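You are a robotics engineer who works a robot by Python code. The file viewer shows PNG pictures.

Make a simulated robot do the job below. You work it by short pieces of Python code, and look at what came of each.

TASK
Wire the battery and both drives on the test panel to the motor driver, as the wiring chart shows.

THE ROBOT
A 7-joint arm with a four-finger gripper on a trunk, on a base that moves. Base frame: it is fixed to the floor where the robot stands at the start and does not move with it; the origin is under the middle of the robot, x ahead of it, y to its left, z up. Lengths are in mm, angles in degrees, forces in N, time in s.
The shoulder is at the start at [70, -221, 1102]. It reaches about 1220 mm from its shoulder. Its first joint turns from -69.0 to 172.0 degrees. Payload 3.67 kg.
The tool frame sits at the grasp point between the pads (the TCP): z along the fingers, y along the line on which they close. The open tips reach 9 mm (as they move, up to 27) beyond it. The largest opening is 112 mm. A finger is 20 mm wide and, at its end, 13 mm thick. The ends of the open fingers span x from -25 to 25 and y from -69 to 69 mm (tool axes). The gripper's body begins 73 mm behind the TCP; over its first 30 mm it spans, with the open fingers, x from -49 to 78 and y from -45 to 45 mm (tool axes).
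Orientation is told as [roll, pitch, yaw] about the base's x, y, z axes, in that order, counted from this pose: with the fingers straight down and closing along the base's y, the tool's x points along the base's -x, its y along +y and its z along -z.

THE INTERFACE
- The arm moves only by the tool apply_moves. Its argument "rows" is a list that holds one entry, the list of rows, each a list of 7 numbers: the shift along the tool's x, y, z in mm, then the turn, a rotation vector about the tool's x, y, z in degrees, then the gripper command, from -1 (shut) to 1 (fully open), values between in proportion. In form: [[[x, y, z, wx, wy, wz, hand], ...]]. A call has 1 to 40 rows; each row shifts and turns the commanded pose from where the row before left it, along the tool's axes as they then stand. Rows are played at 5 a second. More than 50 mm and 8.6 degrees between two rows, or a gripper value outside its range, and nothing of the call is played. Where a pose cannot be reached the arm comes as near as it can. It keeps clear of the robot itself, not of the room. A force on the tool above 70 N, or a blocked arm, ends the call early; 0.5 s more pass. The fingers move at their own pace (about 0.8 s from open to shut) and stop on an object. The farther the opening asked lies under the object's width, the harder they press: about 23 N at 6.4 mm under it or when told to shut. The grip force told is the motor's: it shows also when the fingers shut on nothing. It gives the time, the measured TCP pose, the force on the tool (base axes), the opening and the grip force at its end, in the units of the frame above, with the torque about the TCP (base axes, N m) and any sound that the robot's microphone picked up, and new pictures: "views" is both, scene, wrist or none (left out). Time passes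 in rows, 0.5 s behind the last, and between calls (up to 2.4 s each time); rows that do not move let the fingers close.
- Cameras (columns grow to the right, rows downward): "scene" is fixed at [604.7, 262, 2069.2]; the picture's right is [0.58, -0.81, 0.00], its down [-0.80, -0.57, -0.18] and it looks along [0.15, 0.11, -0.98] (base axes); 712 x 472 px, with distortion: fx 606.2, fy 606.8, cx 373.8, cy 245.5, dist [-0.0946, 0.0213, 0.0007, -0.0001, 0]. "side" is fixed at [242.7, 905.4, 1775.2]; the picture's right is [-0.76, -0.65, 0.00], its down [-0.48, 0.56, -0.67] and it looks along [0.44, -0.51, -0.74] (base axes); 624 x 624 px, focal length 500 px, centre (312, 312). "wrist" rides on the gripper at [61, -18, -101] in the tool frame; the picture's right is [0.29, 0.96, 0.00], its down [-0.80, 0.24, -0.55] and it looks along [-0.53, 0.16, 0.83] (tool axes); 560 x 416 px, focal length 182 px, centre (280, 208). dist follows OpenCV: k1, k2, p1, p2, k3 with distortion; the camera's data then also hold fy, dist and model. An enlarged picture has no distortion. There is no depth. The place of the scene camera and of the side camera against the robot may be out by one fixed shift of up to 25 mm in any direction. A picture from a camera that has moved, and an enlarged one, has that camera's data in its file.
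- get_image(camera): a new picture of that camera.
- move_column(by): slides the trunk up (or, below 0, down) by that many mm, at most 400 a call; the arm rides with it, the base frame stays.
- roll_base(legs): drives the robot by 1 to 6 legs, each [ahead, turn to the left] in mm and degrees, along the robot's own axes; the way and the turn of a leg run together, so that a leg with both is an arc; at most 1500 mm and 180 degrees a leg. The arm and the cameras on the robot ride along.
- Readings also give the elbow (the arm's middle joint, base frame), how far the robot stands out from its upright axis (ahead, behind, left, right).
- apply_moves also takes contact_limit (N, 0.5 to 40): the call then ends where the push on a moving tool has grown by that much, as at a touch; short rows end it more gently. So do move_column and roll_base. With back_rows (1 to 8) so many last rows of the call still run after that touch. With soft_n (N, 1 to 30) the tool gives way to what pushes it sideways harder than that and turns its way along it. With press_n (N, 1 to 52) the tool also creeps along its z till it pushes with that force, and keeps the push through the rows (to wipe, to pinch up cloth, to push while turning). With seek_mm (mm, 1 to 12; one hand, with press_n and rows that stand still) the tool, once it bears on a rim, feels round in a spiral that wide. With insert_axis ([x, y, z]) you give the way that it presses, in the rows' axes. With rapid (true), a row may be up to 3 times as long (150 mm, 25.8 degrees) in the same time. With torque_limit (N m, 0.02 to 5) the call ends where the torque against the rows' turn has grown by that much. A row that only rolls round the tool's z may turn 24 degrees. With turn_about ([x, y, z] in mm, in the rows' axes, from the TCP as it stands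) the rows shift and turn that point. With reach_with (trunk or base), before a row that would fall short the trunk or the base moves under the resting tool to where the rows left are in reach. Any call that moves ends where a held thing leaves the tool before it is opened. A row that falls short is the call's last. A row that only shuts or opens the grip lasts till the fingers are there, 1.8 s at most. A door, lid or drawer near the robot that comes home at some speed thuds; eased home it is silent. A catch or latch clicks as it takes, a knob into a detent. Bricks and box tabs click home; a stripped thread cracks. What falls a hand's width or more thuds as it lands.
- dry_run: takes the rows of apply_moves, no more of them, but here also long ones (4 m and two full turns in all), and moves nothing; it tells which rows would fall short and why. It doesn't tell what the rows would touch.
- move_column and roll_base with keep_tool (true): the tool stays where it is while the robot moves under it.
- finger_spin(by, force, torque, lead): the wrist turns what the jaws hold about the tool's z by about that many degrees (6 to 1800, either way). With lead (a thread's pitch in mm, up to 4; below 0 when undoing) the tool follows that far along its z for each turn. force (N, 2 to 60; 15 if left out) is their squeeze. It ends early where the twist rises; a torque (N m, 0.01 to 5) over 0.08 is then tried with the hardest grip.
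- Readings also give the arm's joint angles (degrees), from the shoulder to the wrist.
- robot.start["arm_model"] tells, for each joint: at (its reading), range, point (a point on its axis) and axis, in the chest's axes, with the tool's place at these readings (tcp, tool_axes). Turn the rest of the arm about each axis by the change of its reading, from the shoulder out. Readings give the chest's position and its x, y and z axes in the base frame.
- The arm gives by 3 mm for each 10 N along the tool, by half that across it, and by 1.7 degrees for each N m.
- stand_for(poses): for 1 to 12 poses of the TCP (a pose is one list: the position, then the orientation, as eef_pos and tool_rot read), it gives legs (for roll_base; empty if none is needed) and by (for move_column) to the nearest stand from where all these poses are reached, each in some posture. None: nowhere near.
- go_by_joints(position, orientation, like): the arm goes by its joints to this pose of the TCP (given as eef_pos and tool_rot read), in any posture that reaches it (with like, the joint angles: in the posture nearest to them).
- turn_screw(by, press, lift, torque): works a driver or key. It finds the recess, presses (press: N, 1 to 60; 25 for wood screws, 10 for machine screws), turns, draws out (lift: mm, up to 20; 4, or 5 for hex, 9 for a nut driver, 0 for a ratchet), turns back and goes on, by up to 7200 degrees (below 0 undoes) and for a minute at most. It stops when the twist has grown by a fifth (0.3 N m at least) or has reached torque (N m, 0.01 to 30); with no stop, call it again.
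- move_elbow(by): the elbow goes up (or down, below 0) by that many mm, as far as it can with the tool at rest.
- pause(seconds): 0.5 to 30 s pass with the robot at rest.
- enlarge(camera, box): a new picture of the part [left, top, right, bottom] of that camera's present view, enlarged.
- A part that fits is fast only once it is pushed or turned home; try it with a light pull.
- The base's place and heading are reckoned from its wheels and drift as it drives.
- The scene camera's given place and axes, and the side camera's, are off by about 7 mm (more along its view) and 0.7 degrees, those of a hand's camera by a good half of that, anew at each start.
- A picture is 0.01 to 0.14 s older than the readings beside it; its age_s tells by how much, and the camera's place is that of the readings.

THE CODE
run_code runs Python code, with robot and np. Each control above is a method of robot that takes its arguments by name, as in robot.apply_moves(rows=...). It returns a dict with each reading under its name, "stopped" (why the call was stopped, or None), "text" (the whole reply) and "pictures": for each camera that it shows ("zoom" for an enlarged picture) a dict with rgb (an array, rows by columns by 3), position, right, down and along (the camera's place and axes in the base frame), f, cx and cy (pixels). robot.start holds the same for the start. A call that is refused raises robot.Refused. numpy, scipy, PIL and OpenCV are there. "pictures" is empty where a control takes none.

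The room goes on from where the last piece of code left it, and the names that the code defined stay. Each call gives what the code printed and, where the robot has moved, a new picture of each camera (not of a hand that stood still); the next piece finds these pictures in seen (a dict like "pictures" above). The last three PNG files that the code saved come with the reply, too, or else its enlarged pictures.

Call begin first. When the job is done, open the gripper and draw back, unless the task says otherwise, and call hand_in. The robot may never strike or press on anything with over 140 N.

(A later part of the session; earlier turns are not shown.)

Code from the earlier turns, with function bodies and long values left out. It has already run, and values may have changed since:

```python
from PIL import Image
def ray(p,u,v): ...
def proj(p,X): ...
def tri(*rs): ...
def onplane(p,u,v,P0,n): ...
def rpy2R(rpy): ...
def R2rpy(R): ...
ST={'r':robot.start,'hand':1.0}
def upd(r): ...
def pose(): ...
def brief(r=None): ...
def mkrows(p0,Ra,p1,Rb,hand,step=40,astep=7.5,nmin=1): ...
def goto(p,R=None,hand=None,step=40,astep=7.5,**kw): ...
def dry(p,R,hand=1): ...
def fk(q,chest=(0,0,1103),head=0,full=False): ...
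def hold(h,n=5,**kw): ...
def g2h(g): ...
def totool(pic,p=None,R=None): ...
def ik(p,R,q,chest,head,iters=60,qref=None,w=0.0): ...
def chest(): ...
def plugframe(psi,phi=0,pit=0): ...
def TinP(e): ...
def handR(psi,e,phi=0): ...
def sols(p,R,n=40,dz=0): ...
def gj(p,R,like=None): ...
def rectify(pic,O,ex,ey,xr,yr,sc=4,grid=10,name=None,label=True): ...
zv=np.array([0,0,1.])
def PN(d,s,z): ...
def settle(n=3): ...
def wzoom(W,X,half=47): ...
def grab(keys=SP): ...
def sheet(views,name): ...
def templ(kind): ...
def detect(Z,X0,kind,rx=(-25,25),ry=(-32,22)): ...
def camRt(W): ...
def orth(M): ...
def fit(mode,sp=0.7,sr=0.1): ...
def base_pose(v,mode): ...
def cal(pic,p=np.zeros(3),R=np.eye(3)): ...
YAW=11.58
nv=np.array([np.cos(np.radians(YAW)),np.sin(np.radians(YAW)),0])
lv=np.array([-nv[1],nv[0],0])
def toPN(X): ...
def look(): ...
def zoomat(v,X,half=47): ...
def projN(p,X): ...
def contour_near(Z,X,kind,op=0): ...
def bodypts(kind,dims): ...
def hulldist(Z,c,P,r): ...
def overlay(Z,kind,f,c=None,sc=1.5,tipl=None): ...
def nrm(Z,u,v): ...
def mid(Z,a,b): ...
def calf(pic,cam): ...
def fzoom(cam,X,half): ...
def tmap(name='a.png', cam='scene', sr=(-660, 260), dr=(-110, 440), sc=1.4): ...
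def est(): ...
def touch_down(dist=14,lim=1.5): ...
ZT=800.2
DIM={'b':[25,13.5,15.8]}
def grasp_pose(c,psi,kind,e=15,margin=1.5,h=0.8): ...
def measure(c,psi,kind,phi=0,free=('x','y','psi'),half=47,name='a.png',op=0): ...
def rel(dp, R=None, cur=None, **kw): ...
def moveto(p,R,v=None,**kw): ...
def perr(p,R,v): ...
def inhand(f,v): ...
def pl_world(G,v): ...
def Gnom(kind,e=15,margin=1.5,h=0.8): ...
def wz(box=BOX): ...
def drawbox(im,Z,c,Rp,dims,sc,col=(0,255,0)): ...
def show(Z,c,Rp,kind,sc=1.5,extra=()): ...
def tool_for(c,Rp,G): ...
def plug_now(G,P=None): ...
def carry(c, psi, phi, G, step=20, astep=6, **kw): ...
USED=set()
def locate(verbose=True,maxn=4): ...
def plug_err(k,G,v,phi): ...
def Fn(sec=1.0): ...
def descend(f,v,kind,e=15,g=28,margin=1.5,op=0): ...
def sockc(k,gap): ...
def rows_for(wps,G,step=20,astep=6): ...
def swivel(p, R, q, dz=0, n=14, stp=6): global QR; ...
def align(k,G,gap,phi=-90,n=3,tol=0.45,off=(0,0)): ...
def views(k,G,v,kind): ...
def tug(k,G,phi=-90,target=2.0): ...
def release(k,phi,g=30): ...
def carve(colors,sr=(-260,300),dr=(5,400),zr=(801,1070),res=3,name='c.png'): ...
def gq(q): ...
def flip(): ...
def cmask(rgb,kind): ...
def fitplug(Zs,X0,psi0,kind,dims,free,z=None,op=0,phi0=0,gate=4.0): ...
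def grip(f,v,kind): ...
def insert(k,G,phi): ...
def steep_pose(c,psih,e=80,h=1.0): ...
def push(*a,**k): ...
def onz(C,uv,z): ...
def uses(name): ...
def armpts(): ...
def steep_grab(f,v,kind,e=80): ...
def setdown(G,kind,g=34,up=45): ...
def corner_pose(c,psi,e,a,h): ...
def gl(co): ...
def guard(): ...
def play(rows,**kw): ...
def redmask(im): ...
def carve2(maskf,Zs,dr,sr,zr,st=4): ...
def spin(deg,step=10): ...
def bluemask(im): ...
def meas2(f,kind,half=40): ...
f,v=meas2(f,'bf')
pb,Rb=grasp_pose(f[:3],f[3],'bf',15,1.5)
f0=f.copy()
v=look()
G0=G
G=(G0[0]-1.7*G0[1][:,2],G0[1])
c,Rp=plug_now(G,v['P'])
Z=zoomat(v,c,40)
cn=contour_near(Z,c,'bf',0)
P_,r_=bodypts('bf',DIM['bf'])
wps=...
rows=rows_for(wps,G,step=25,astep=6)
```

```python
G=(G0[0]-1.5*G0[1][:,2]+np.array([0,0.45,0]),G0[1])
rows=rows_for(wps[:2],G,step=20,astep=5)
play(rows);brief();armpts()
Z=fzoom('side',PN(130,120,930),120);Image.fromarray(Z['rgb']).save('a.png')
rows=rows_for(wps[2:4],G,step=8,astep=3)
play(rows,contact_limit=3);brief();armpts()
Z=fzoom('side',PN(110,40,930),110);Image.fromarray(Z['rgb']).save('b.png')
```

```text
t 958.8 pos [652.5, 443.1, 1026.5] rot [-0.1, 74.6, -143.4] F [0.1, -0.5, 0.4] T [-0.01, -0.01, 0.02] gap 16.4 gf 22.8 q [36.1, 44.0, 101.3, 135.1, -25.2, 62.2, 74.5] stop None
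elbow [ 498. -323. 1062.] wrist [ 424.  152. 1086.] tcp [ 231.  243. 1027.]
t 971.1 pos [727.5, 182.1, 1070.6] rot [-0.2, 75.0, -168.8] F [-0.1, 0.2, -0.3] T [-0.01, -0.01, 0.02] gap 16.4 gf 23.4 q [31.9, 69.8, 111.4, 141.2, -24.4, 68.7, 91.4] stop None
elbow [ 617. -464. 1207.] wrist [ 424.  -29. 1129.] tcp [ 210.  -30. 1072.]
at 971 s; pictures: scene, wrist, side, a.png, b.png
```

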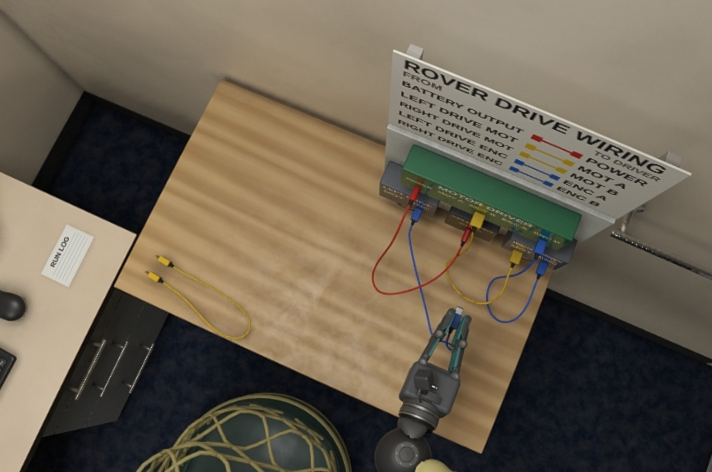

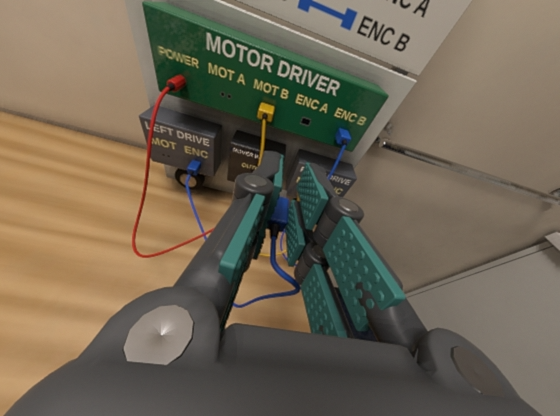

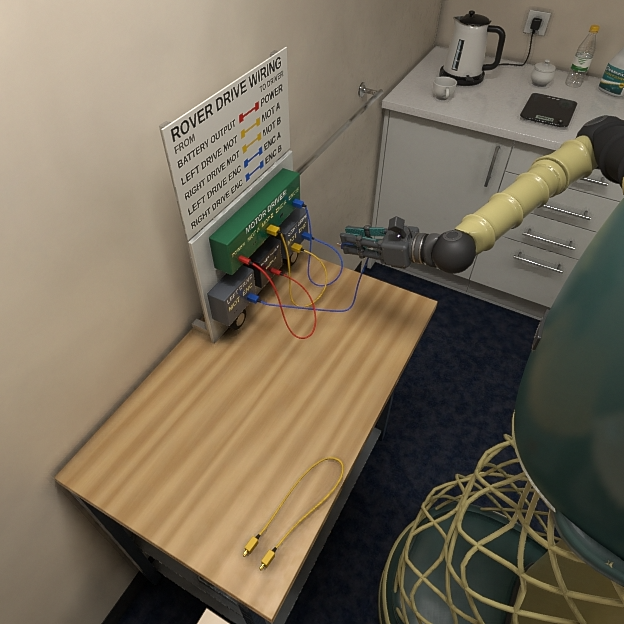

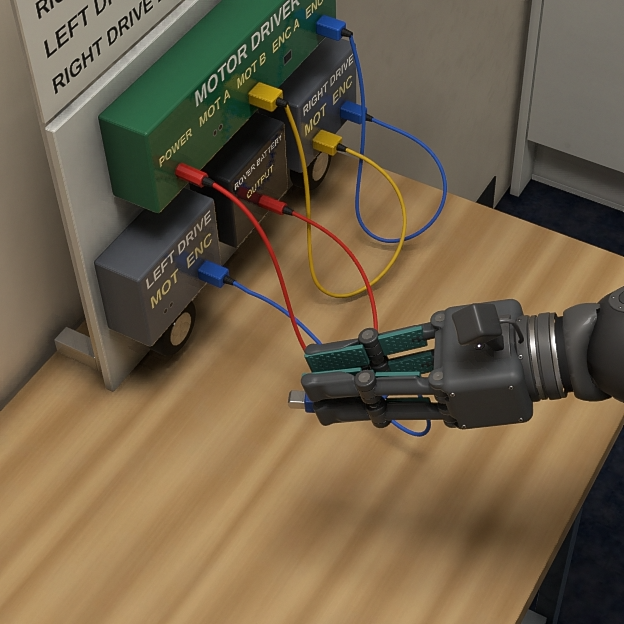

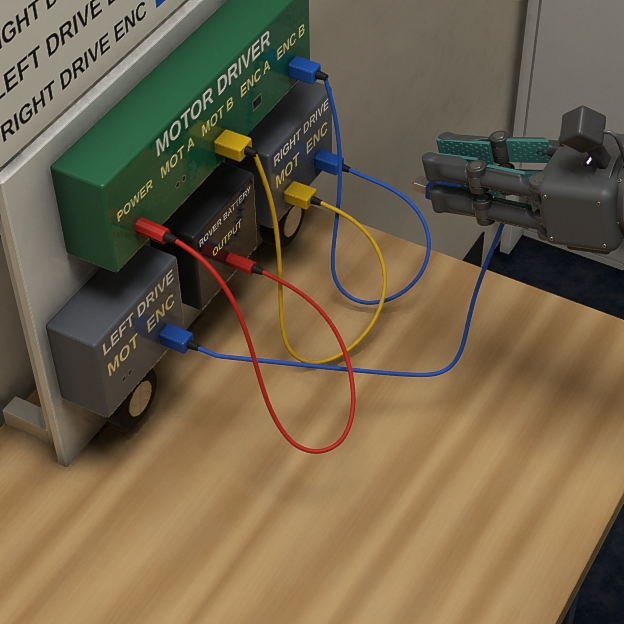

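```python
print(USED)
rows=rows_for(wps[4:],G,step=12,astep=3)
play(rows,contact_limit=4);brief()
v=align('ENCA',G,30,0,n=1)
v=align('ENCA',G,16.5,0)
views('ENCA',G,v,'bf')
```

```text
{'POWER', 'LE', 'ENCB', 'RM', 'RE', 'BAT', 'MOTB'}
t 977.5 pos [874.3, 181.0, 1071.7] rot [-0.2, 74.9, -168.8] F [0.2, 0.3, 0.2] T [-0.01, -0.01, 0.02] gap 16.3 gf 22.9 q [40.7, 64.6, 114.0, 125.2, -14.4, 57.1, 87.6] stop None
  tip(d,s,z) [21.53 -0.71  0.22] front [34.53 -0.66  0.22] ang(n,l,z) [ 0.09 -0.03 -0.2 ] F(n,l,z) [-0.76  0.26  0.9 ]
  tip(d,s,z) [16.96 -0.23 -0.76] front [29.96 -0.3  -0.77] ang(n,l,z) [ 0.09 -0.04  0.3 ] F(n,l,z) [ 0.1  -0.53  0.2 ]
  tip(d,s,z) [16.99 -0.23 -0.8 ] front [29.99 -0.3  -0.81] ang(n,l,z) [ 0.09 -0.03  0.3 ] F(n,l,z) [-0.   -0.51 -0.8 ]
  tip(d,s,z) [3.23 0.03 0.31] front [16.22  0.07  0.36] ang(n,l,z) [-0.46  0.2  -0.17] F(n,l,z) [-0.39  0.08  0.  ]
at 981 s; pictures: scene, wrist, side, a.png, b.png, c.png
```

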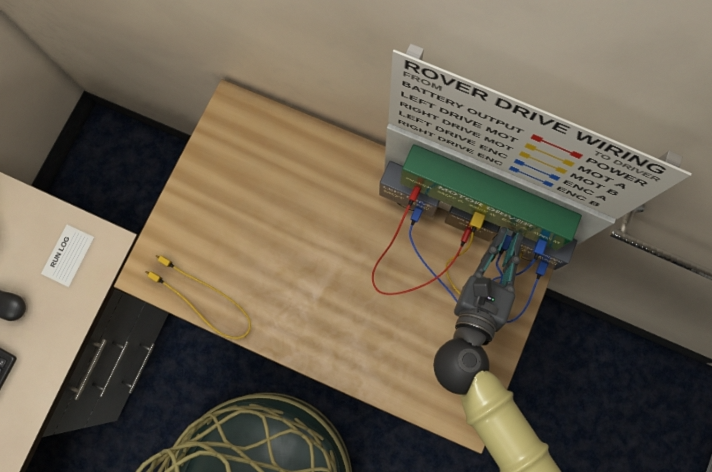

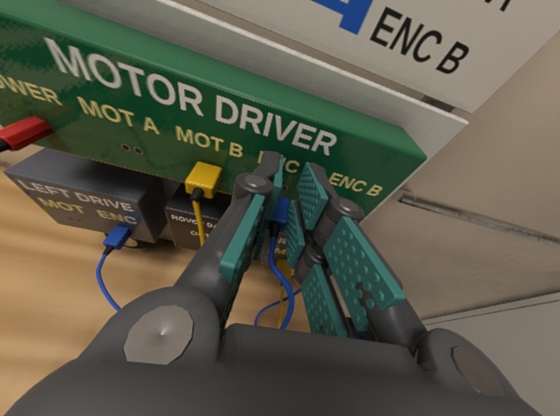

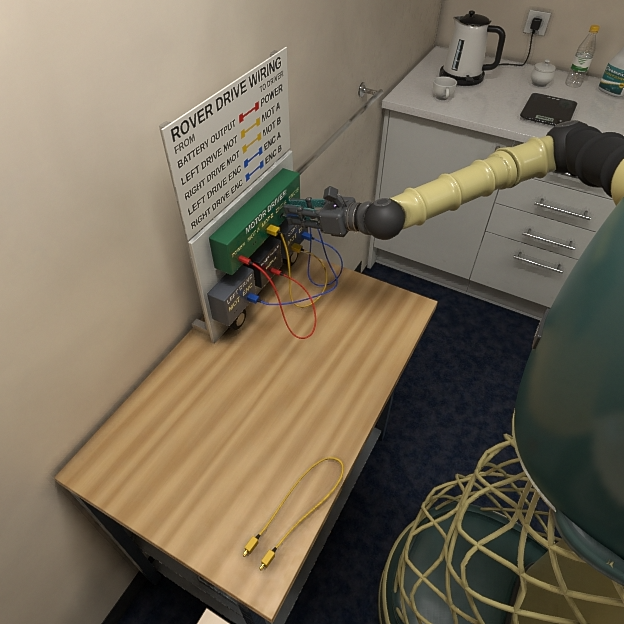

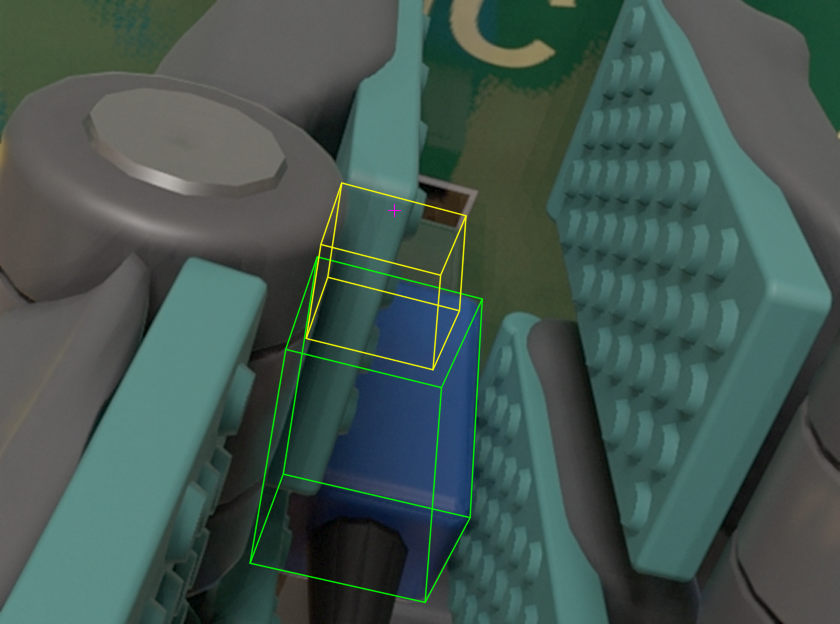

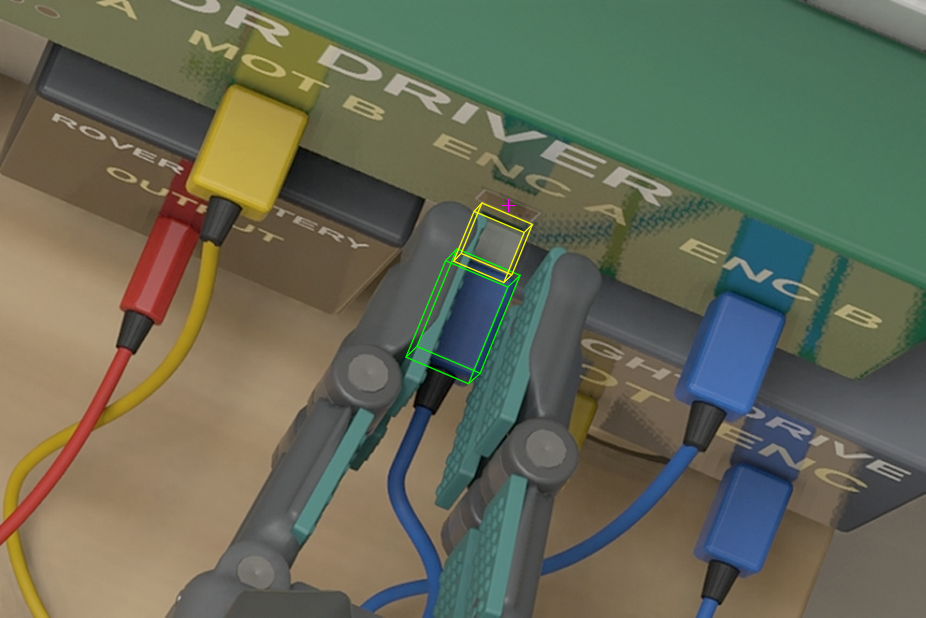

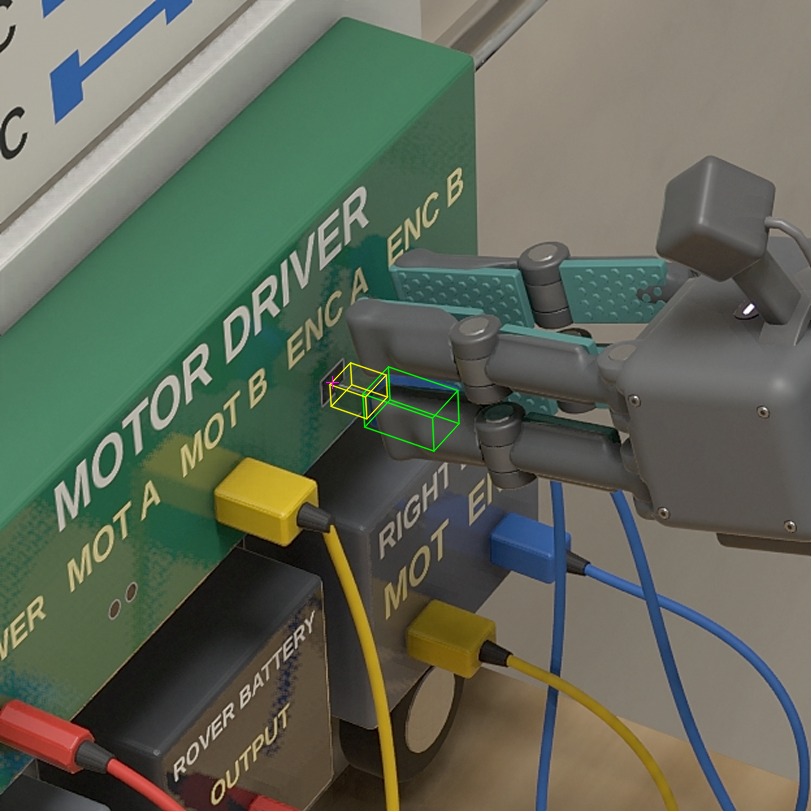

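```python
ok,v=insert('ENCA',G,0);print(ok)
views('ENCA',G,v,'bf')
```

```text
tip(d,s,z) [3.37 0.11 0.34] front [16.37  0.15  0.38] ang(n,l,z) [-0.46  0.2  -0.16] F(n,l,z) [ 0.8  -0.06 -0.1 ]
  F [-3.    0.31 -2.1 ] T [-0.    0.13  0.01] []
  tip(d,s,z) [-4.62  0.03 -0.32] front [ 8.38  0.07 -0.24] ang(n,l,z) [-0.21  0.36 -0.17] F(n,l,z) [-2.87 -1.05 -3.1 ]
STOPPED stopped in row 12: the force on the tool changed by as much as was asked; the commanded po
  F [-1.49 -0.82  1.1 ] T [-0.01 -0.05 -0.04] []
  tip(d,s,z) [-11.91   0.21  -0.72] front [ 1.09  0.27 -0.66] ang(n,l,z) [-0.05  0.28 -0.3 ] F(n,l,z) [-0.22 -0.06 -1.5 ]
False
at 988 s; pictures: scene, wrist, side, a.png, b.png, c.png
```

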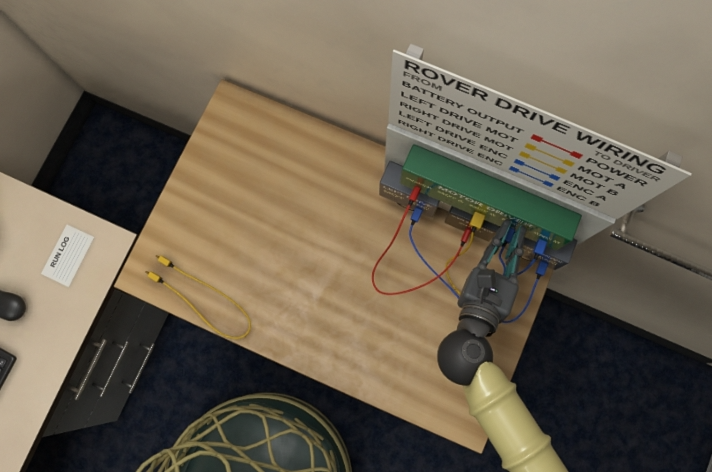

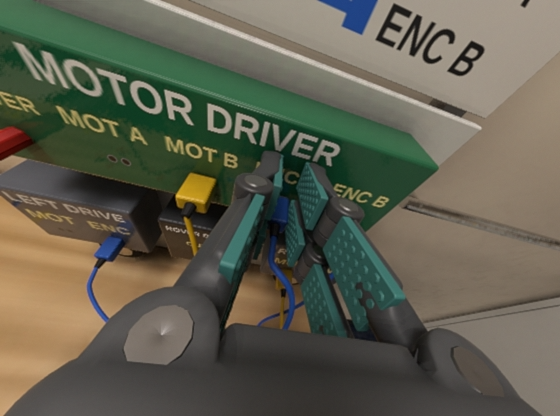

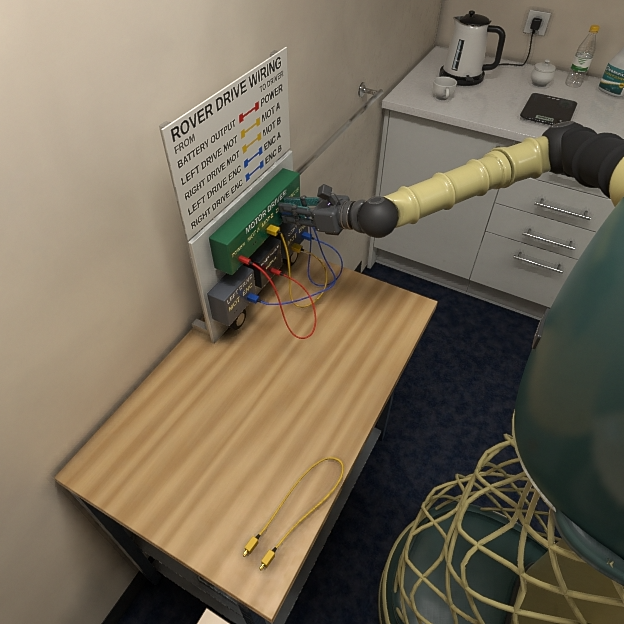

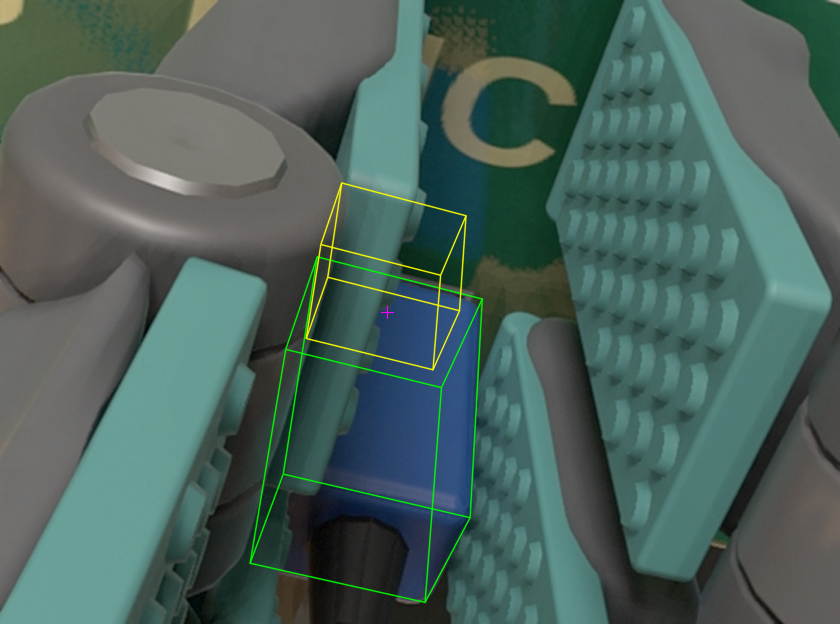

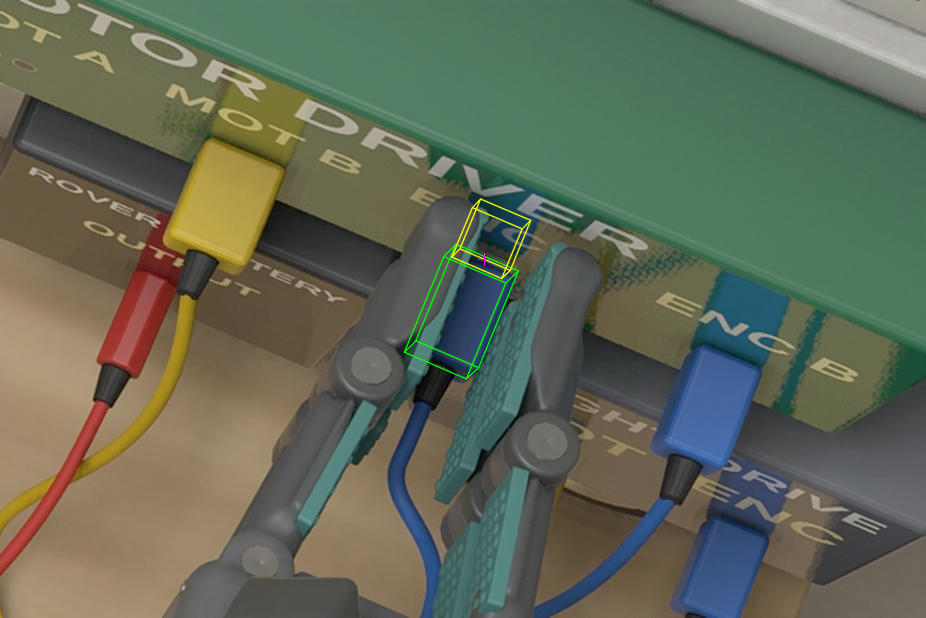

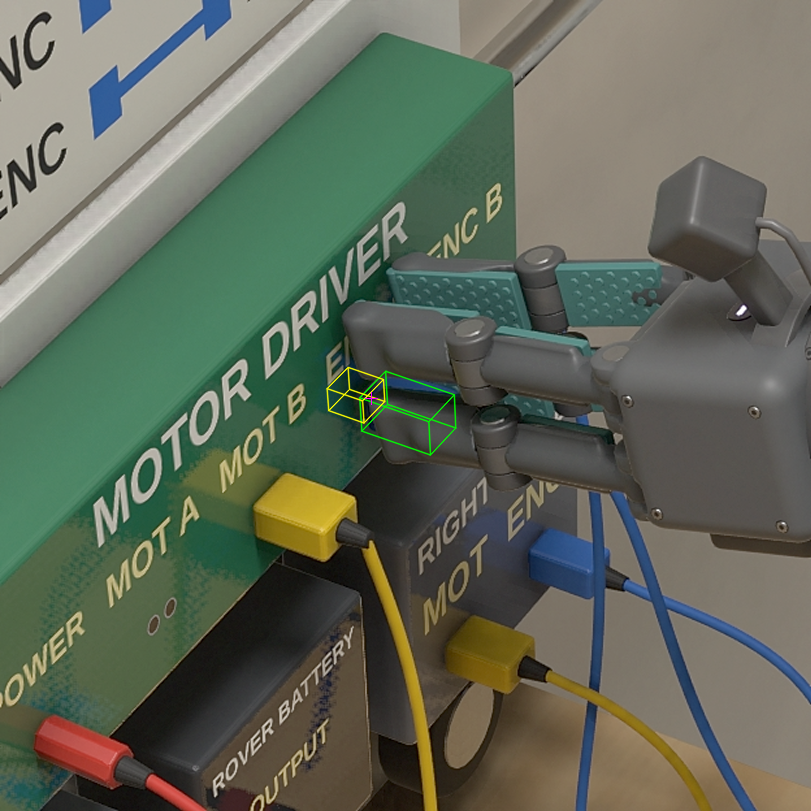

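```python
for i in range(5):
    r=rel(nv*0.8,nmin=2);F=Fn(0.6)
    v=locate(False);e,_=plug_err('ENCA',G,v,0);print(F,np.array([nv,lv,zv])@ST['r']['ft_torque'])
    if 'snap' in r['text'] or F[0]<-11: break
```

```text
  tip(d,s,z) [-11.85   0.28  -0.86] front [ 1.15  0.35 -0.75] ang(n,l,z) [ 0.02  0.48 -0.32] F(n,l,z) [-2.06  0.42 -2.9 ]
[-3.61  0.33 -2.  ] [-0.04  0.1  -0.03]
  tip(d,s,z) [-11.8    0.25  -0.78] front [ 1.2   0.33 -0.65] ang(n,l,z) [ 0.01  0.55 -0.38] F(n,l,z) [-5.44 -0.62 -1.9 ]
[-5.63 -1.09 -2.1 ] [-0.01  0.12 -0.04]
  tip(d,s,z) [-11.95   0.36  -0.87] front [ 1.05  0.37 -0.77] ang(n,l,z) [-0.25  0.41 -0.04] F(n,l,z) [-5.93 -0.52 -1.9 ]
[-5.36 -1.25 -1.8 ] [ 0.01  0.16 -0.05]
  tip(d,s,z) [-11.9    0.31  -0.87] front [ 1.1   0.3  -0.75] ang(n,l,z) [-0.21  0.53  0.02] F(n,l,z) [-9.57 -0.39 -2.1 ]
[-7.79 -0.65 -1.8 ] [-0.    0.24 -0.02]
  tip(d,s,z) [-12.24   0.26  -0.76] front [ 0.76  0.25 -0.64] ang(n,l,z) [-0.22  0.54  0.05] F(n,l,z) [-10.12  -0.58  -2.6 ]
[-9.73 -0.15 -1.9 ] [-0.04  0.29 -0.01]
at 997 s; pictures: scene, wrist, side, 1585_zoom.png, 1586_zoom.png, 1587_zoom.png
```

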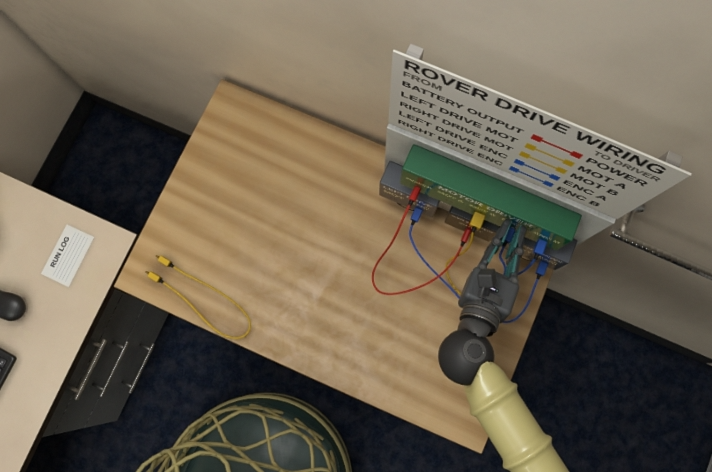

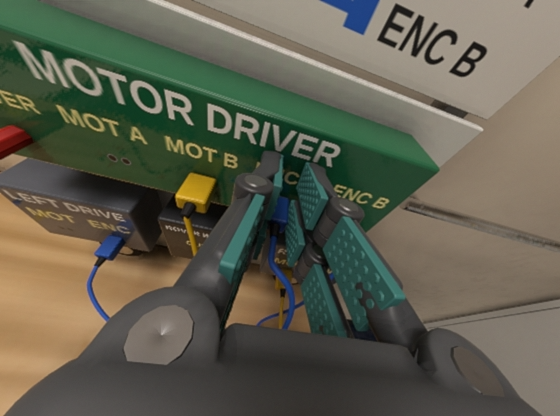

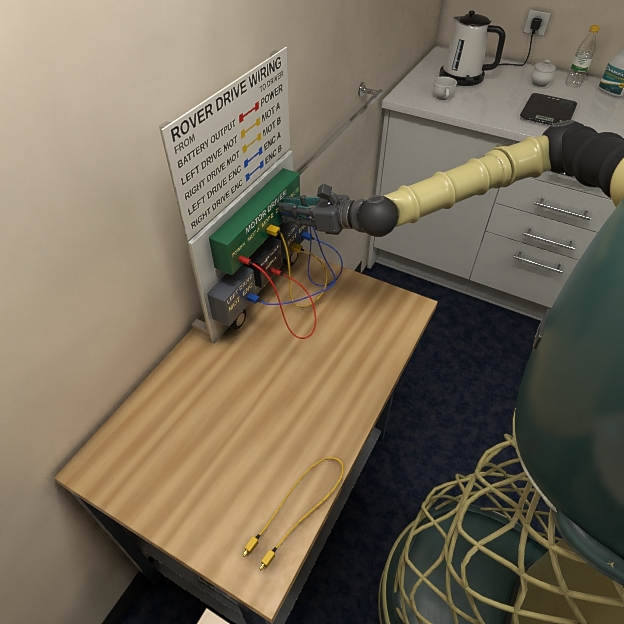

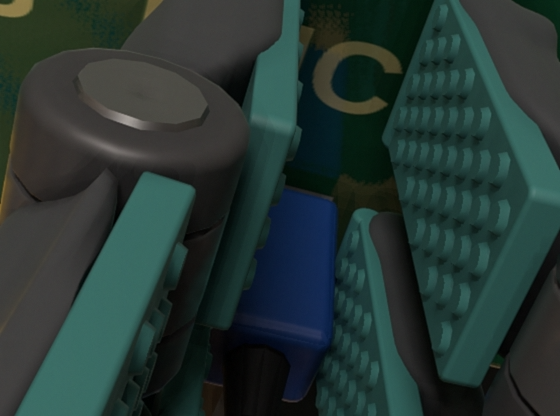

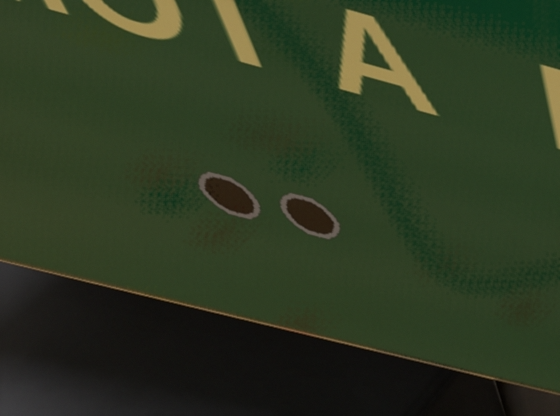

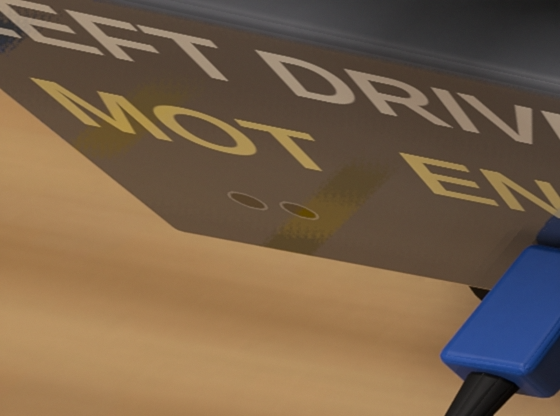

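```python
r=rel(np.array([0,0,-0.4]),nmin=2);print(Fn(0.6))
for i in range(5):
    r=rel(nv*0.8,nmin=2);F=Fn(0.6)
    v=locate(False);e,_=plug_err('ENCA',G,v,0);print(F,np.array([nv,lv,zv])@ST['r']['ft_torque'])
    if 'snap' in r['text'] or F[0]<-17: break
views('ENCA',G,v,'bf')
```

```text
[-9.7  -1.99 -1.4 ]
  tip(d,s,z) [-12.71   0.09  -0.57] front [ 0.29  0.14 -0.44] ang(n,l,z) [-0.36  0.61 -0.24] F(n,l,z) [-10.15  -2.72  -2.2 ]
[-10.02  -3.56  -1.7 ] [-0.1   0.28 -0.14]
   >> heard: snap
  tip(d,s,z) [-13.66   0.27  -0.74] front [-0.66  0.29 -0.62] ang(n,l,z) [-0.31  0.54 -0.07] F(n,l,z) [-11.84  -1.96  -2.9 ]
[-11.6   -2.32  -2.3 ] [-0.02  0.28 -0.05]
at 1001 s; pictures: scene, wrist, side, a.png, b.png, c.png
```

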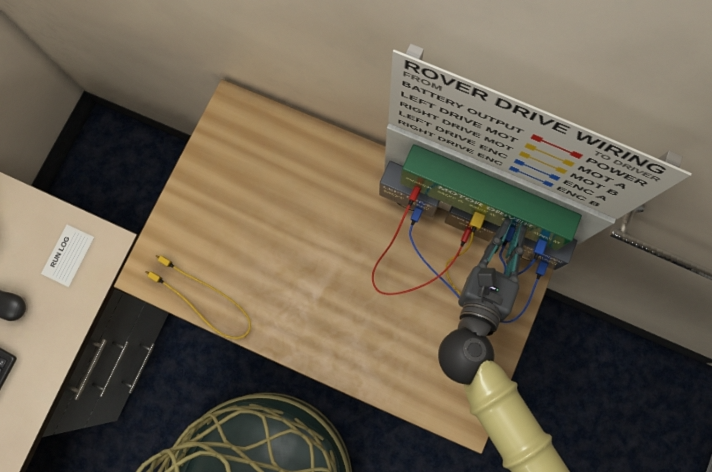

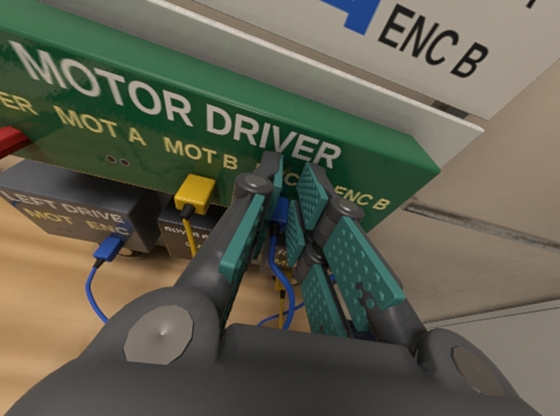

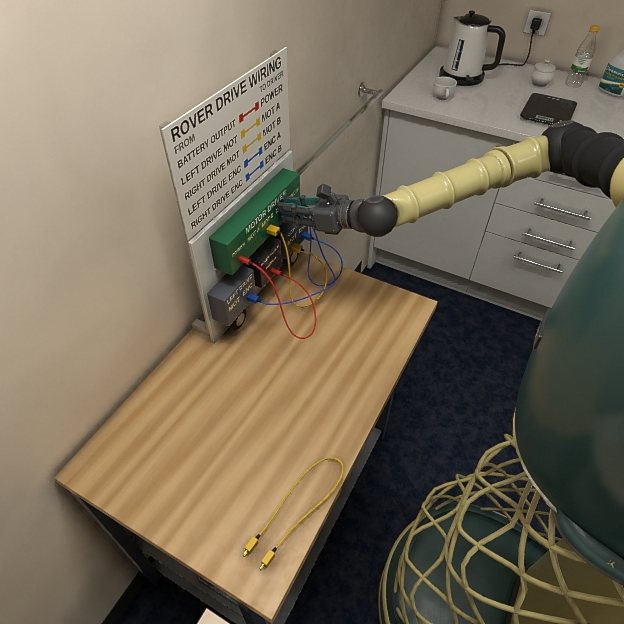

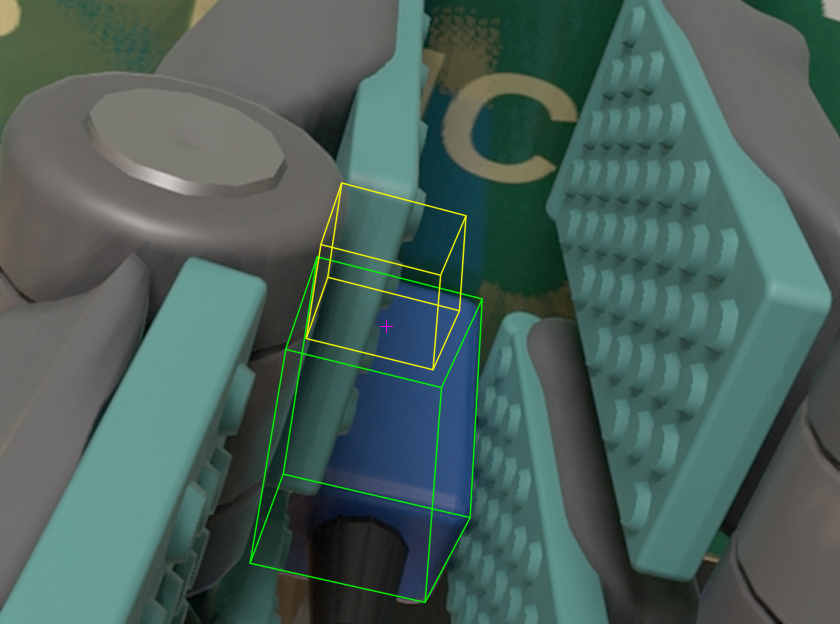

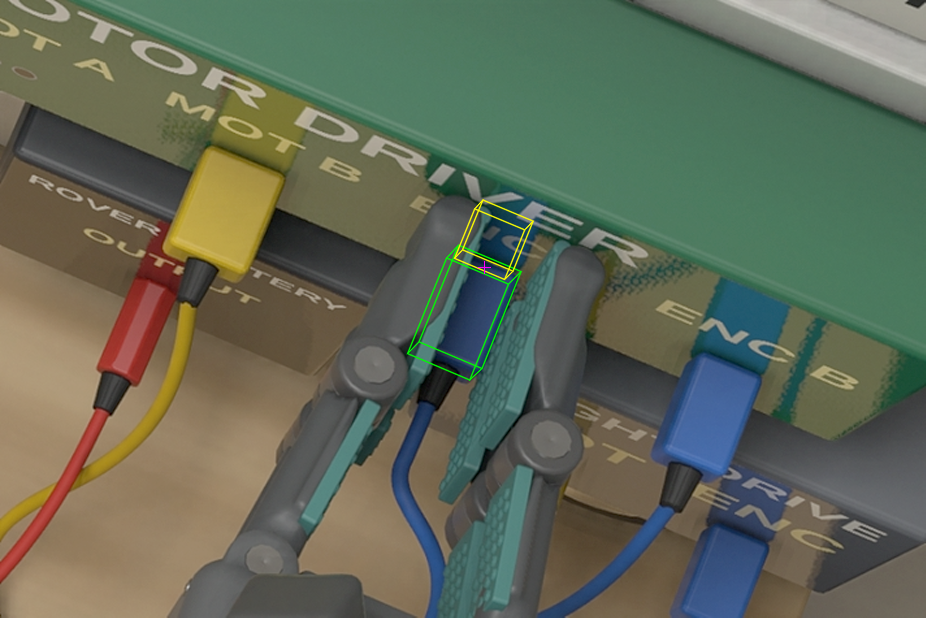

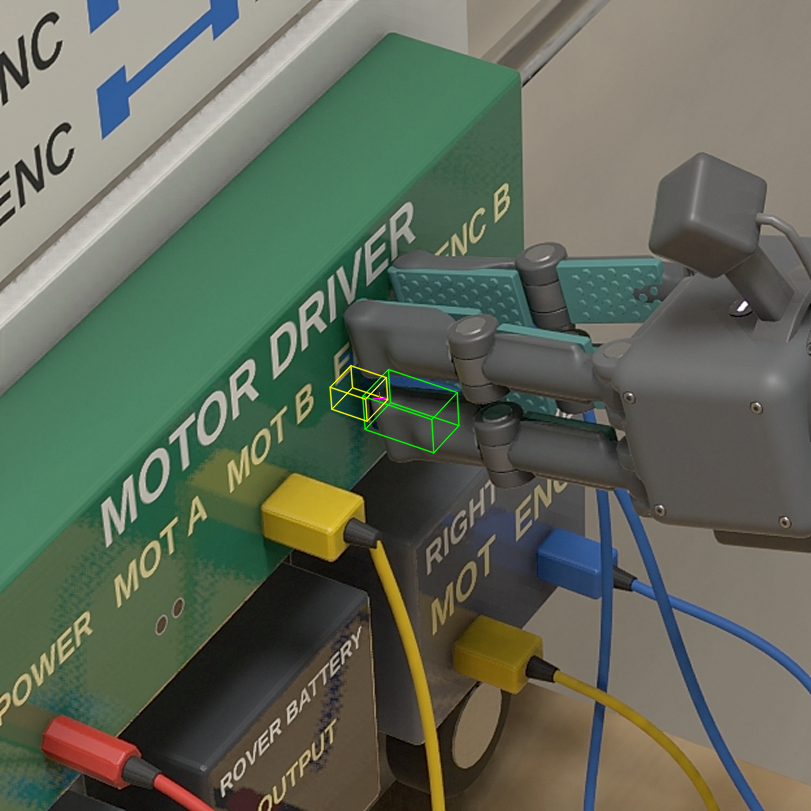

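```python
e=tug('ENCA',G,0)
release('ENCA',0,32)
rel(-nv*60+[0,0,30],step=12,contact_limit=4);brief()
Z=fzoom('side',PN(40,-30,1000),70);Image.fromarray(Z['rgb']).save('a.png')
Z=fzoom('scene',PN(20,-60,1045),60);Image.fromarray(Z['rgb']).save('b.png')
```

```text
F0 [-11.25  -2.59  -3.1 ]
  F [-2.38 -1.66 -2.8 ]
  F [ 0.12 -0.43  1.1 ]
  F [ 0.35 -0.79  1.2 ]
  F [ 1.05 -1.34 -0.5 ]
  F [ 2.79  0.14 -1.3 ]
  tip(d,s,z) [-13.68   0.14  -0.57] front [-0.68  0.14 -0.55] ang(n,l,z) [-0.27  0.1   0.01] F(n,l,z) [ 2.12  0.38 -1.6 ]
t 1017.4 pos [813.5, 169.0, 1120.6] rot [0.8, 74.7, -167.5] F [-0.1, -0.3, -0.2] T [0.02, 0.02, 0.01] gap 31.9 gf 0.1 q [41.3, 70.3, 114.2, 135.3, -11.6, 62.2, 87.0] stop None
at 1017 s; pictures: scene, wrist, side, a.png, b.png
```

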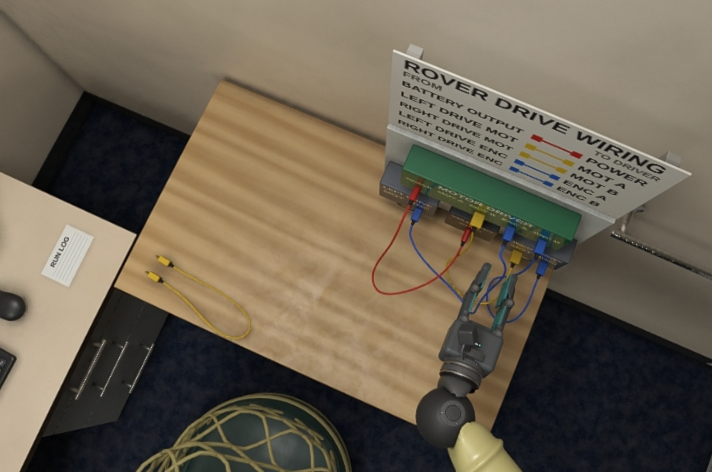

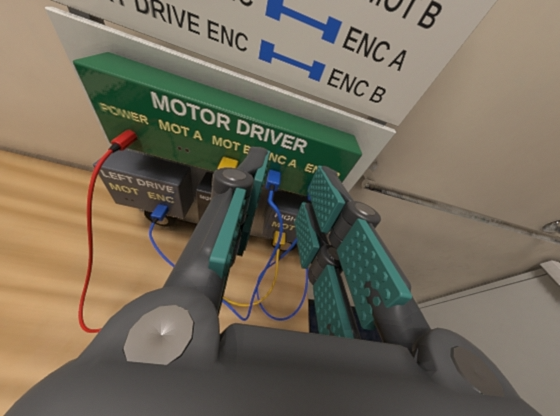

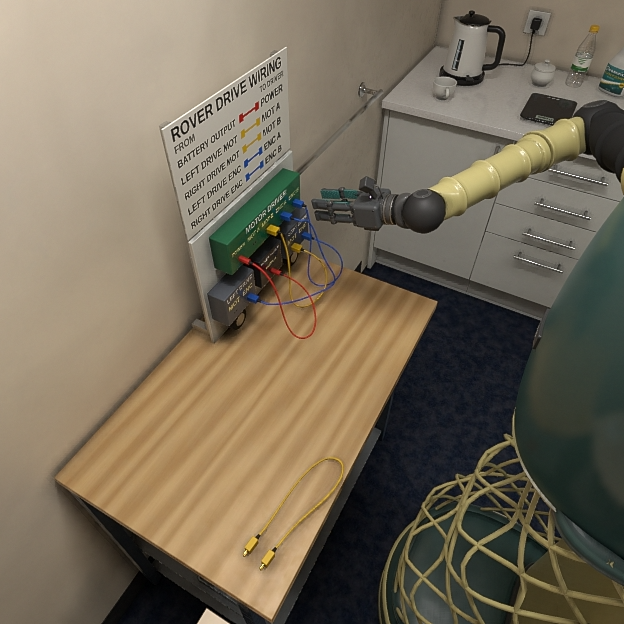

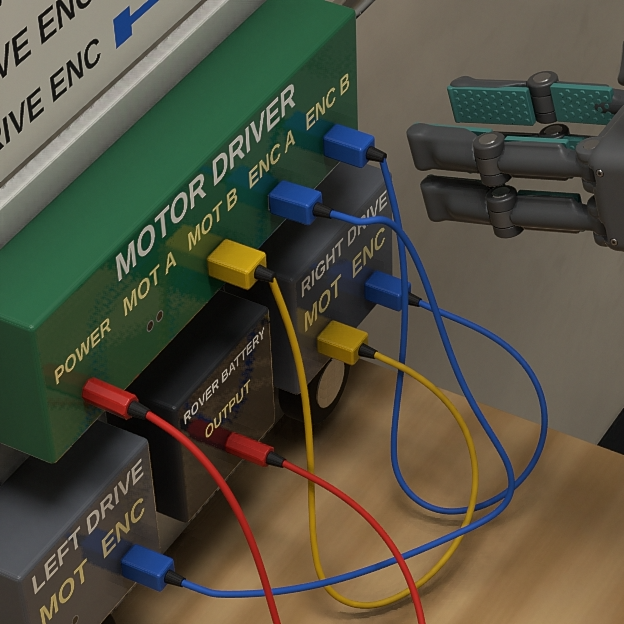

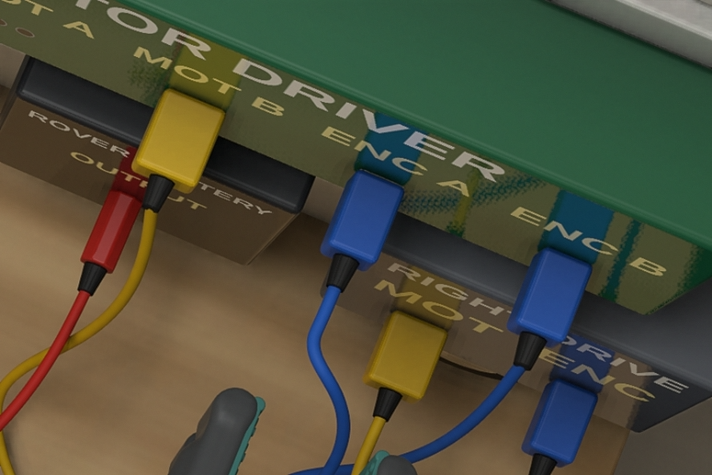

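```python
cy=PN(299,570,ZT+9.7)
pb,Rb=grasp_pose(cy,YAW+88,'y',e=20)
wp=[(PN(215,-50,1090),handR(YAW+15,17,0)),(PN(240,60,1060),handR(YAW+45,20,0)),(PN(265,250,1000),handR(YAW+75,20,0)),(PN(290,450,930),handR(YAW+88,20,0)),(pb+[0,0,35],Rb)]
pa,Ra=pose();rows=[]
for p_,R_ in wp:
    rows+=mkrows(pa,Ra,p_,R_,g2h(28),25,6);pa,Ra=p_,R_
t=robot.dry_run(rows=[rows])['text'];print(len(rows),t[:400])
if 'every row' in t:
    play(rows);brief();armpts()
    v=look();Image.fromarray(show(zoomat(v,cy,47),cy,plugframe(YAW+88),'y')).save('a.png')
```

```text
33 every row is in reach
t 1024.6 pos [528.3, 732.4, 867.1] rot [0.0, 70.0, -81.1] F [-0.3, -0.2, -0.8] T [0.01, 0.0, -0.03] gap 28.3 gf 0.1 q [57.1, 17.5, 74.2, 99.6, -0.4, 5.1, 54.8] stop None
elbow [ 318. -111. 1105.] wrist [305. 342. 943.] tcp [296. 550. 867.]
at 1025 s; pictures: scene, wrist, side, a.png
```

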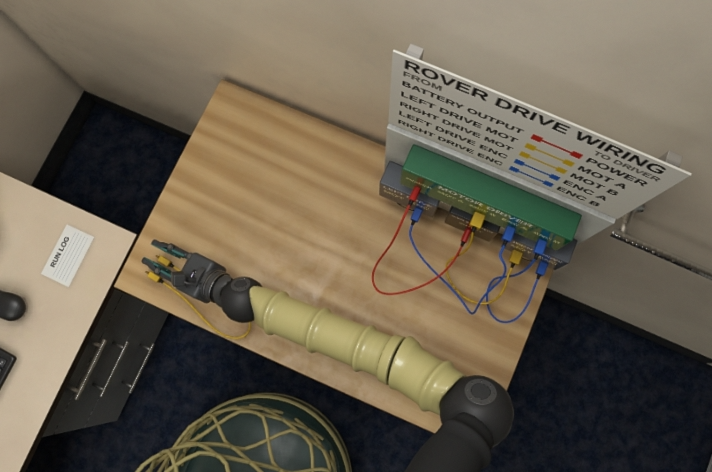

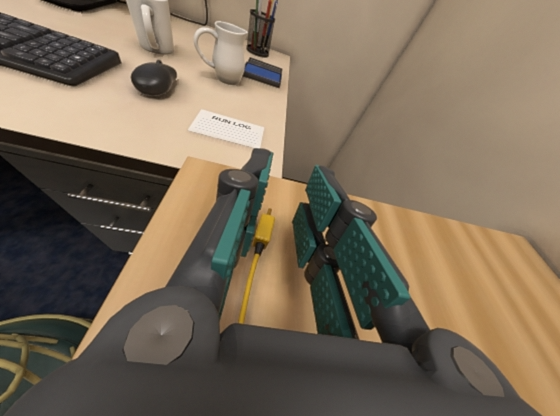

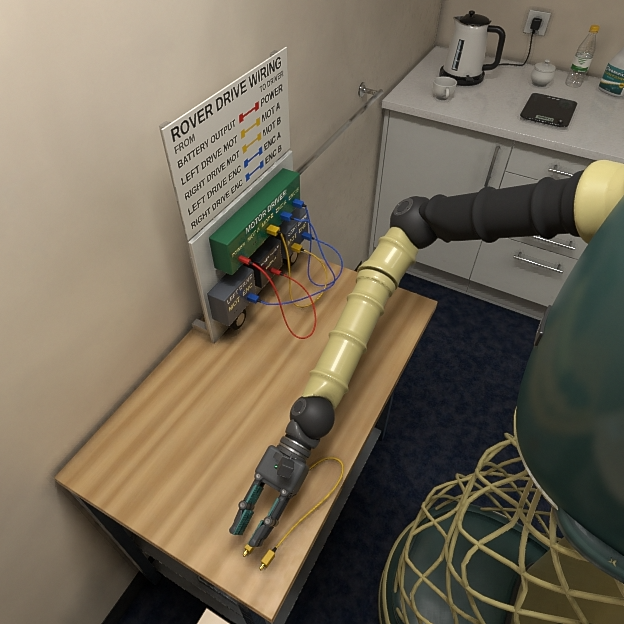

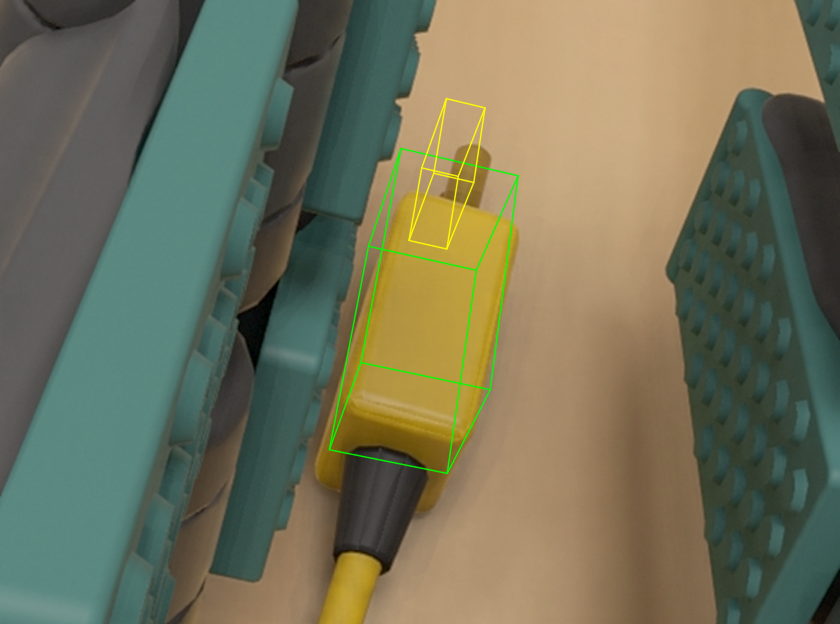

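```python
f,v=measure(cy+plugframe(YAW+88)@np.array([-5,-0.5,0]),YAW+85,'y',half=40)
print(toPN(f[:3]),f[3]-YAW)
pb,Rb=grasp_pose(f[:3],f[3],'y',15,2.0)
moveto(pb+[0,0,20],Rb,v,step=6,astep=2,hand=g2h(25),contact_limit=4)
f,v=measure(f[:3],f[3],'y',half=40)
f,v=descend(f,v,'y',g=25,margin=2.0);brief();armpts()
Z=fzoom('side',f[:3],45);Image.fromarray(Z['rgb']).save('b.png')
```

```text
plug [521.6  747.36 809.9   94.51   0.     0.  ] err 0.09
[299.26 565.51 809.9 ] 82.92639869325465
plug [521.46 748.27 809.9   94.92   0.     0.  ] err 0.05
plug [521.55 747.99 809.9   94.78   0.     0.  ] err 0.06
  err [-0.08  0.36 -3.34] [-0.35 -0.13 -0.19] [0.1, -0.2, 0.3]
plug [520.97 748.04 809.9   94.7    0.     0.  ] err 0.06
  err [ 0.25 -0.07  0.47] [0.06 0.14 0.24] [0.1, 0.2, 0.0]
  final err [ 0.25 -0.07  0.47] [0.06 0.14 0.24]
t 1031.3 pos [522.8, 726.5, 831.9] rot [0.7, 74.9, -84.9] F [0.1, 0.2, 0.0] T [0.02, -0.01, 0.0] gap 25.4 gf 0.0 q [44.0, 19.3, 83.9, 96.8, -6.8, 3.0, 50.3] stop None
elbow [ 392. -125. 1025.] wrist [329. 333. 889.] tcp [303. 545. 832.]
at 1031 s; pictures: scene, wrist, side, a.png, b.png
```

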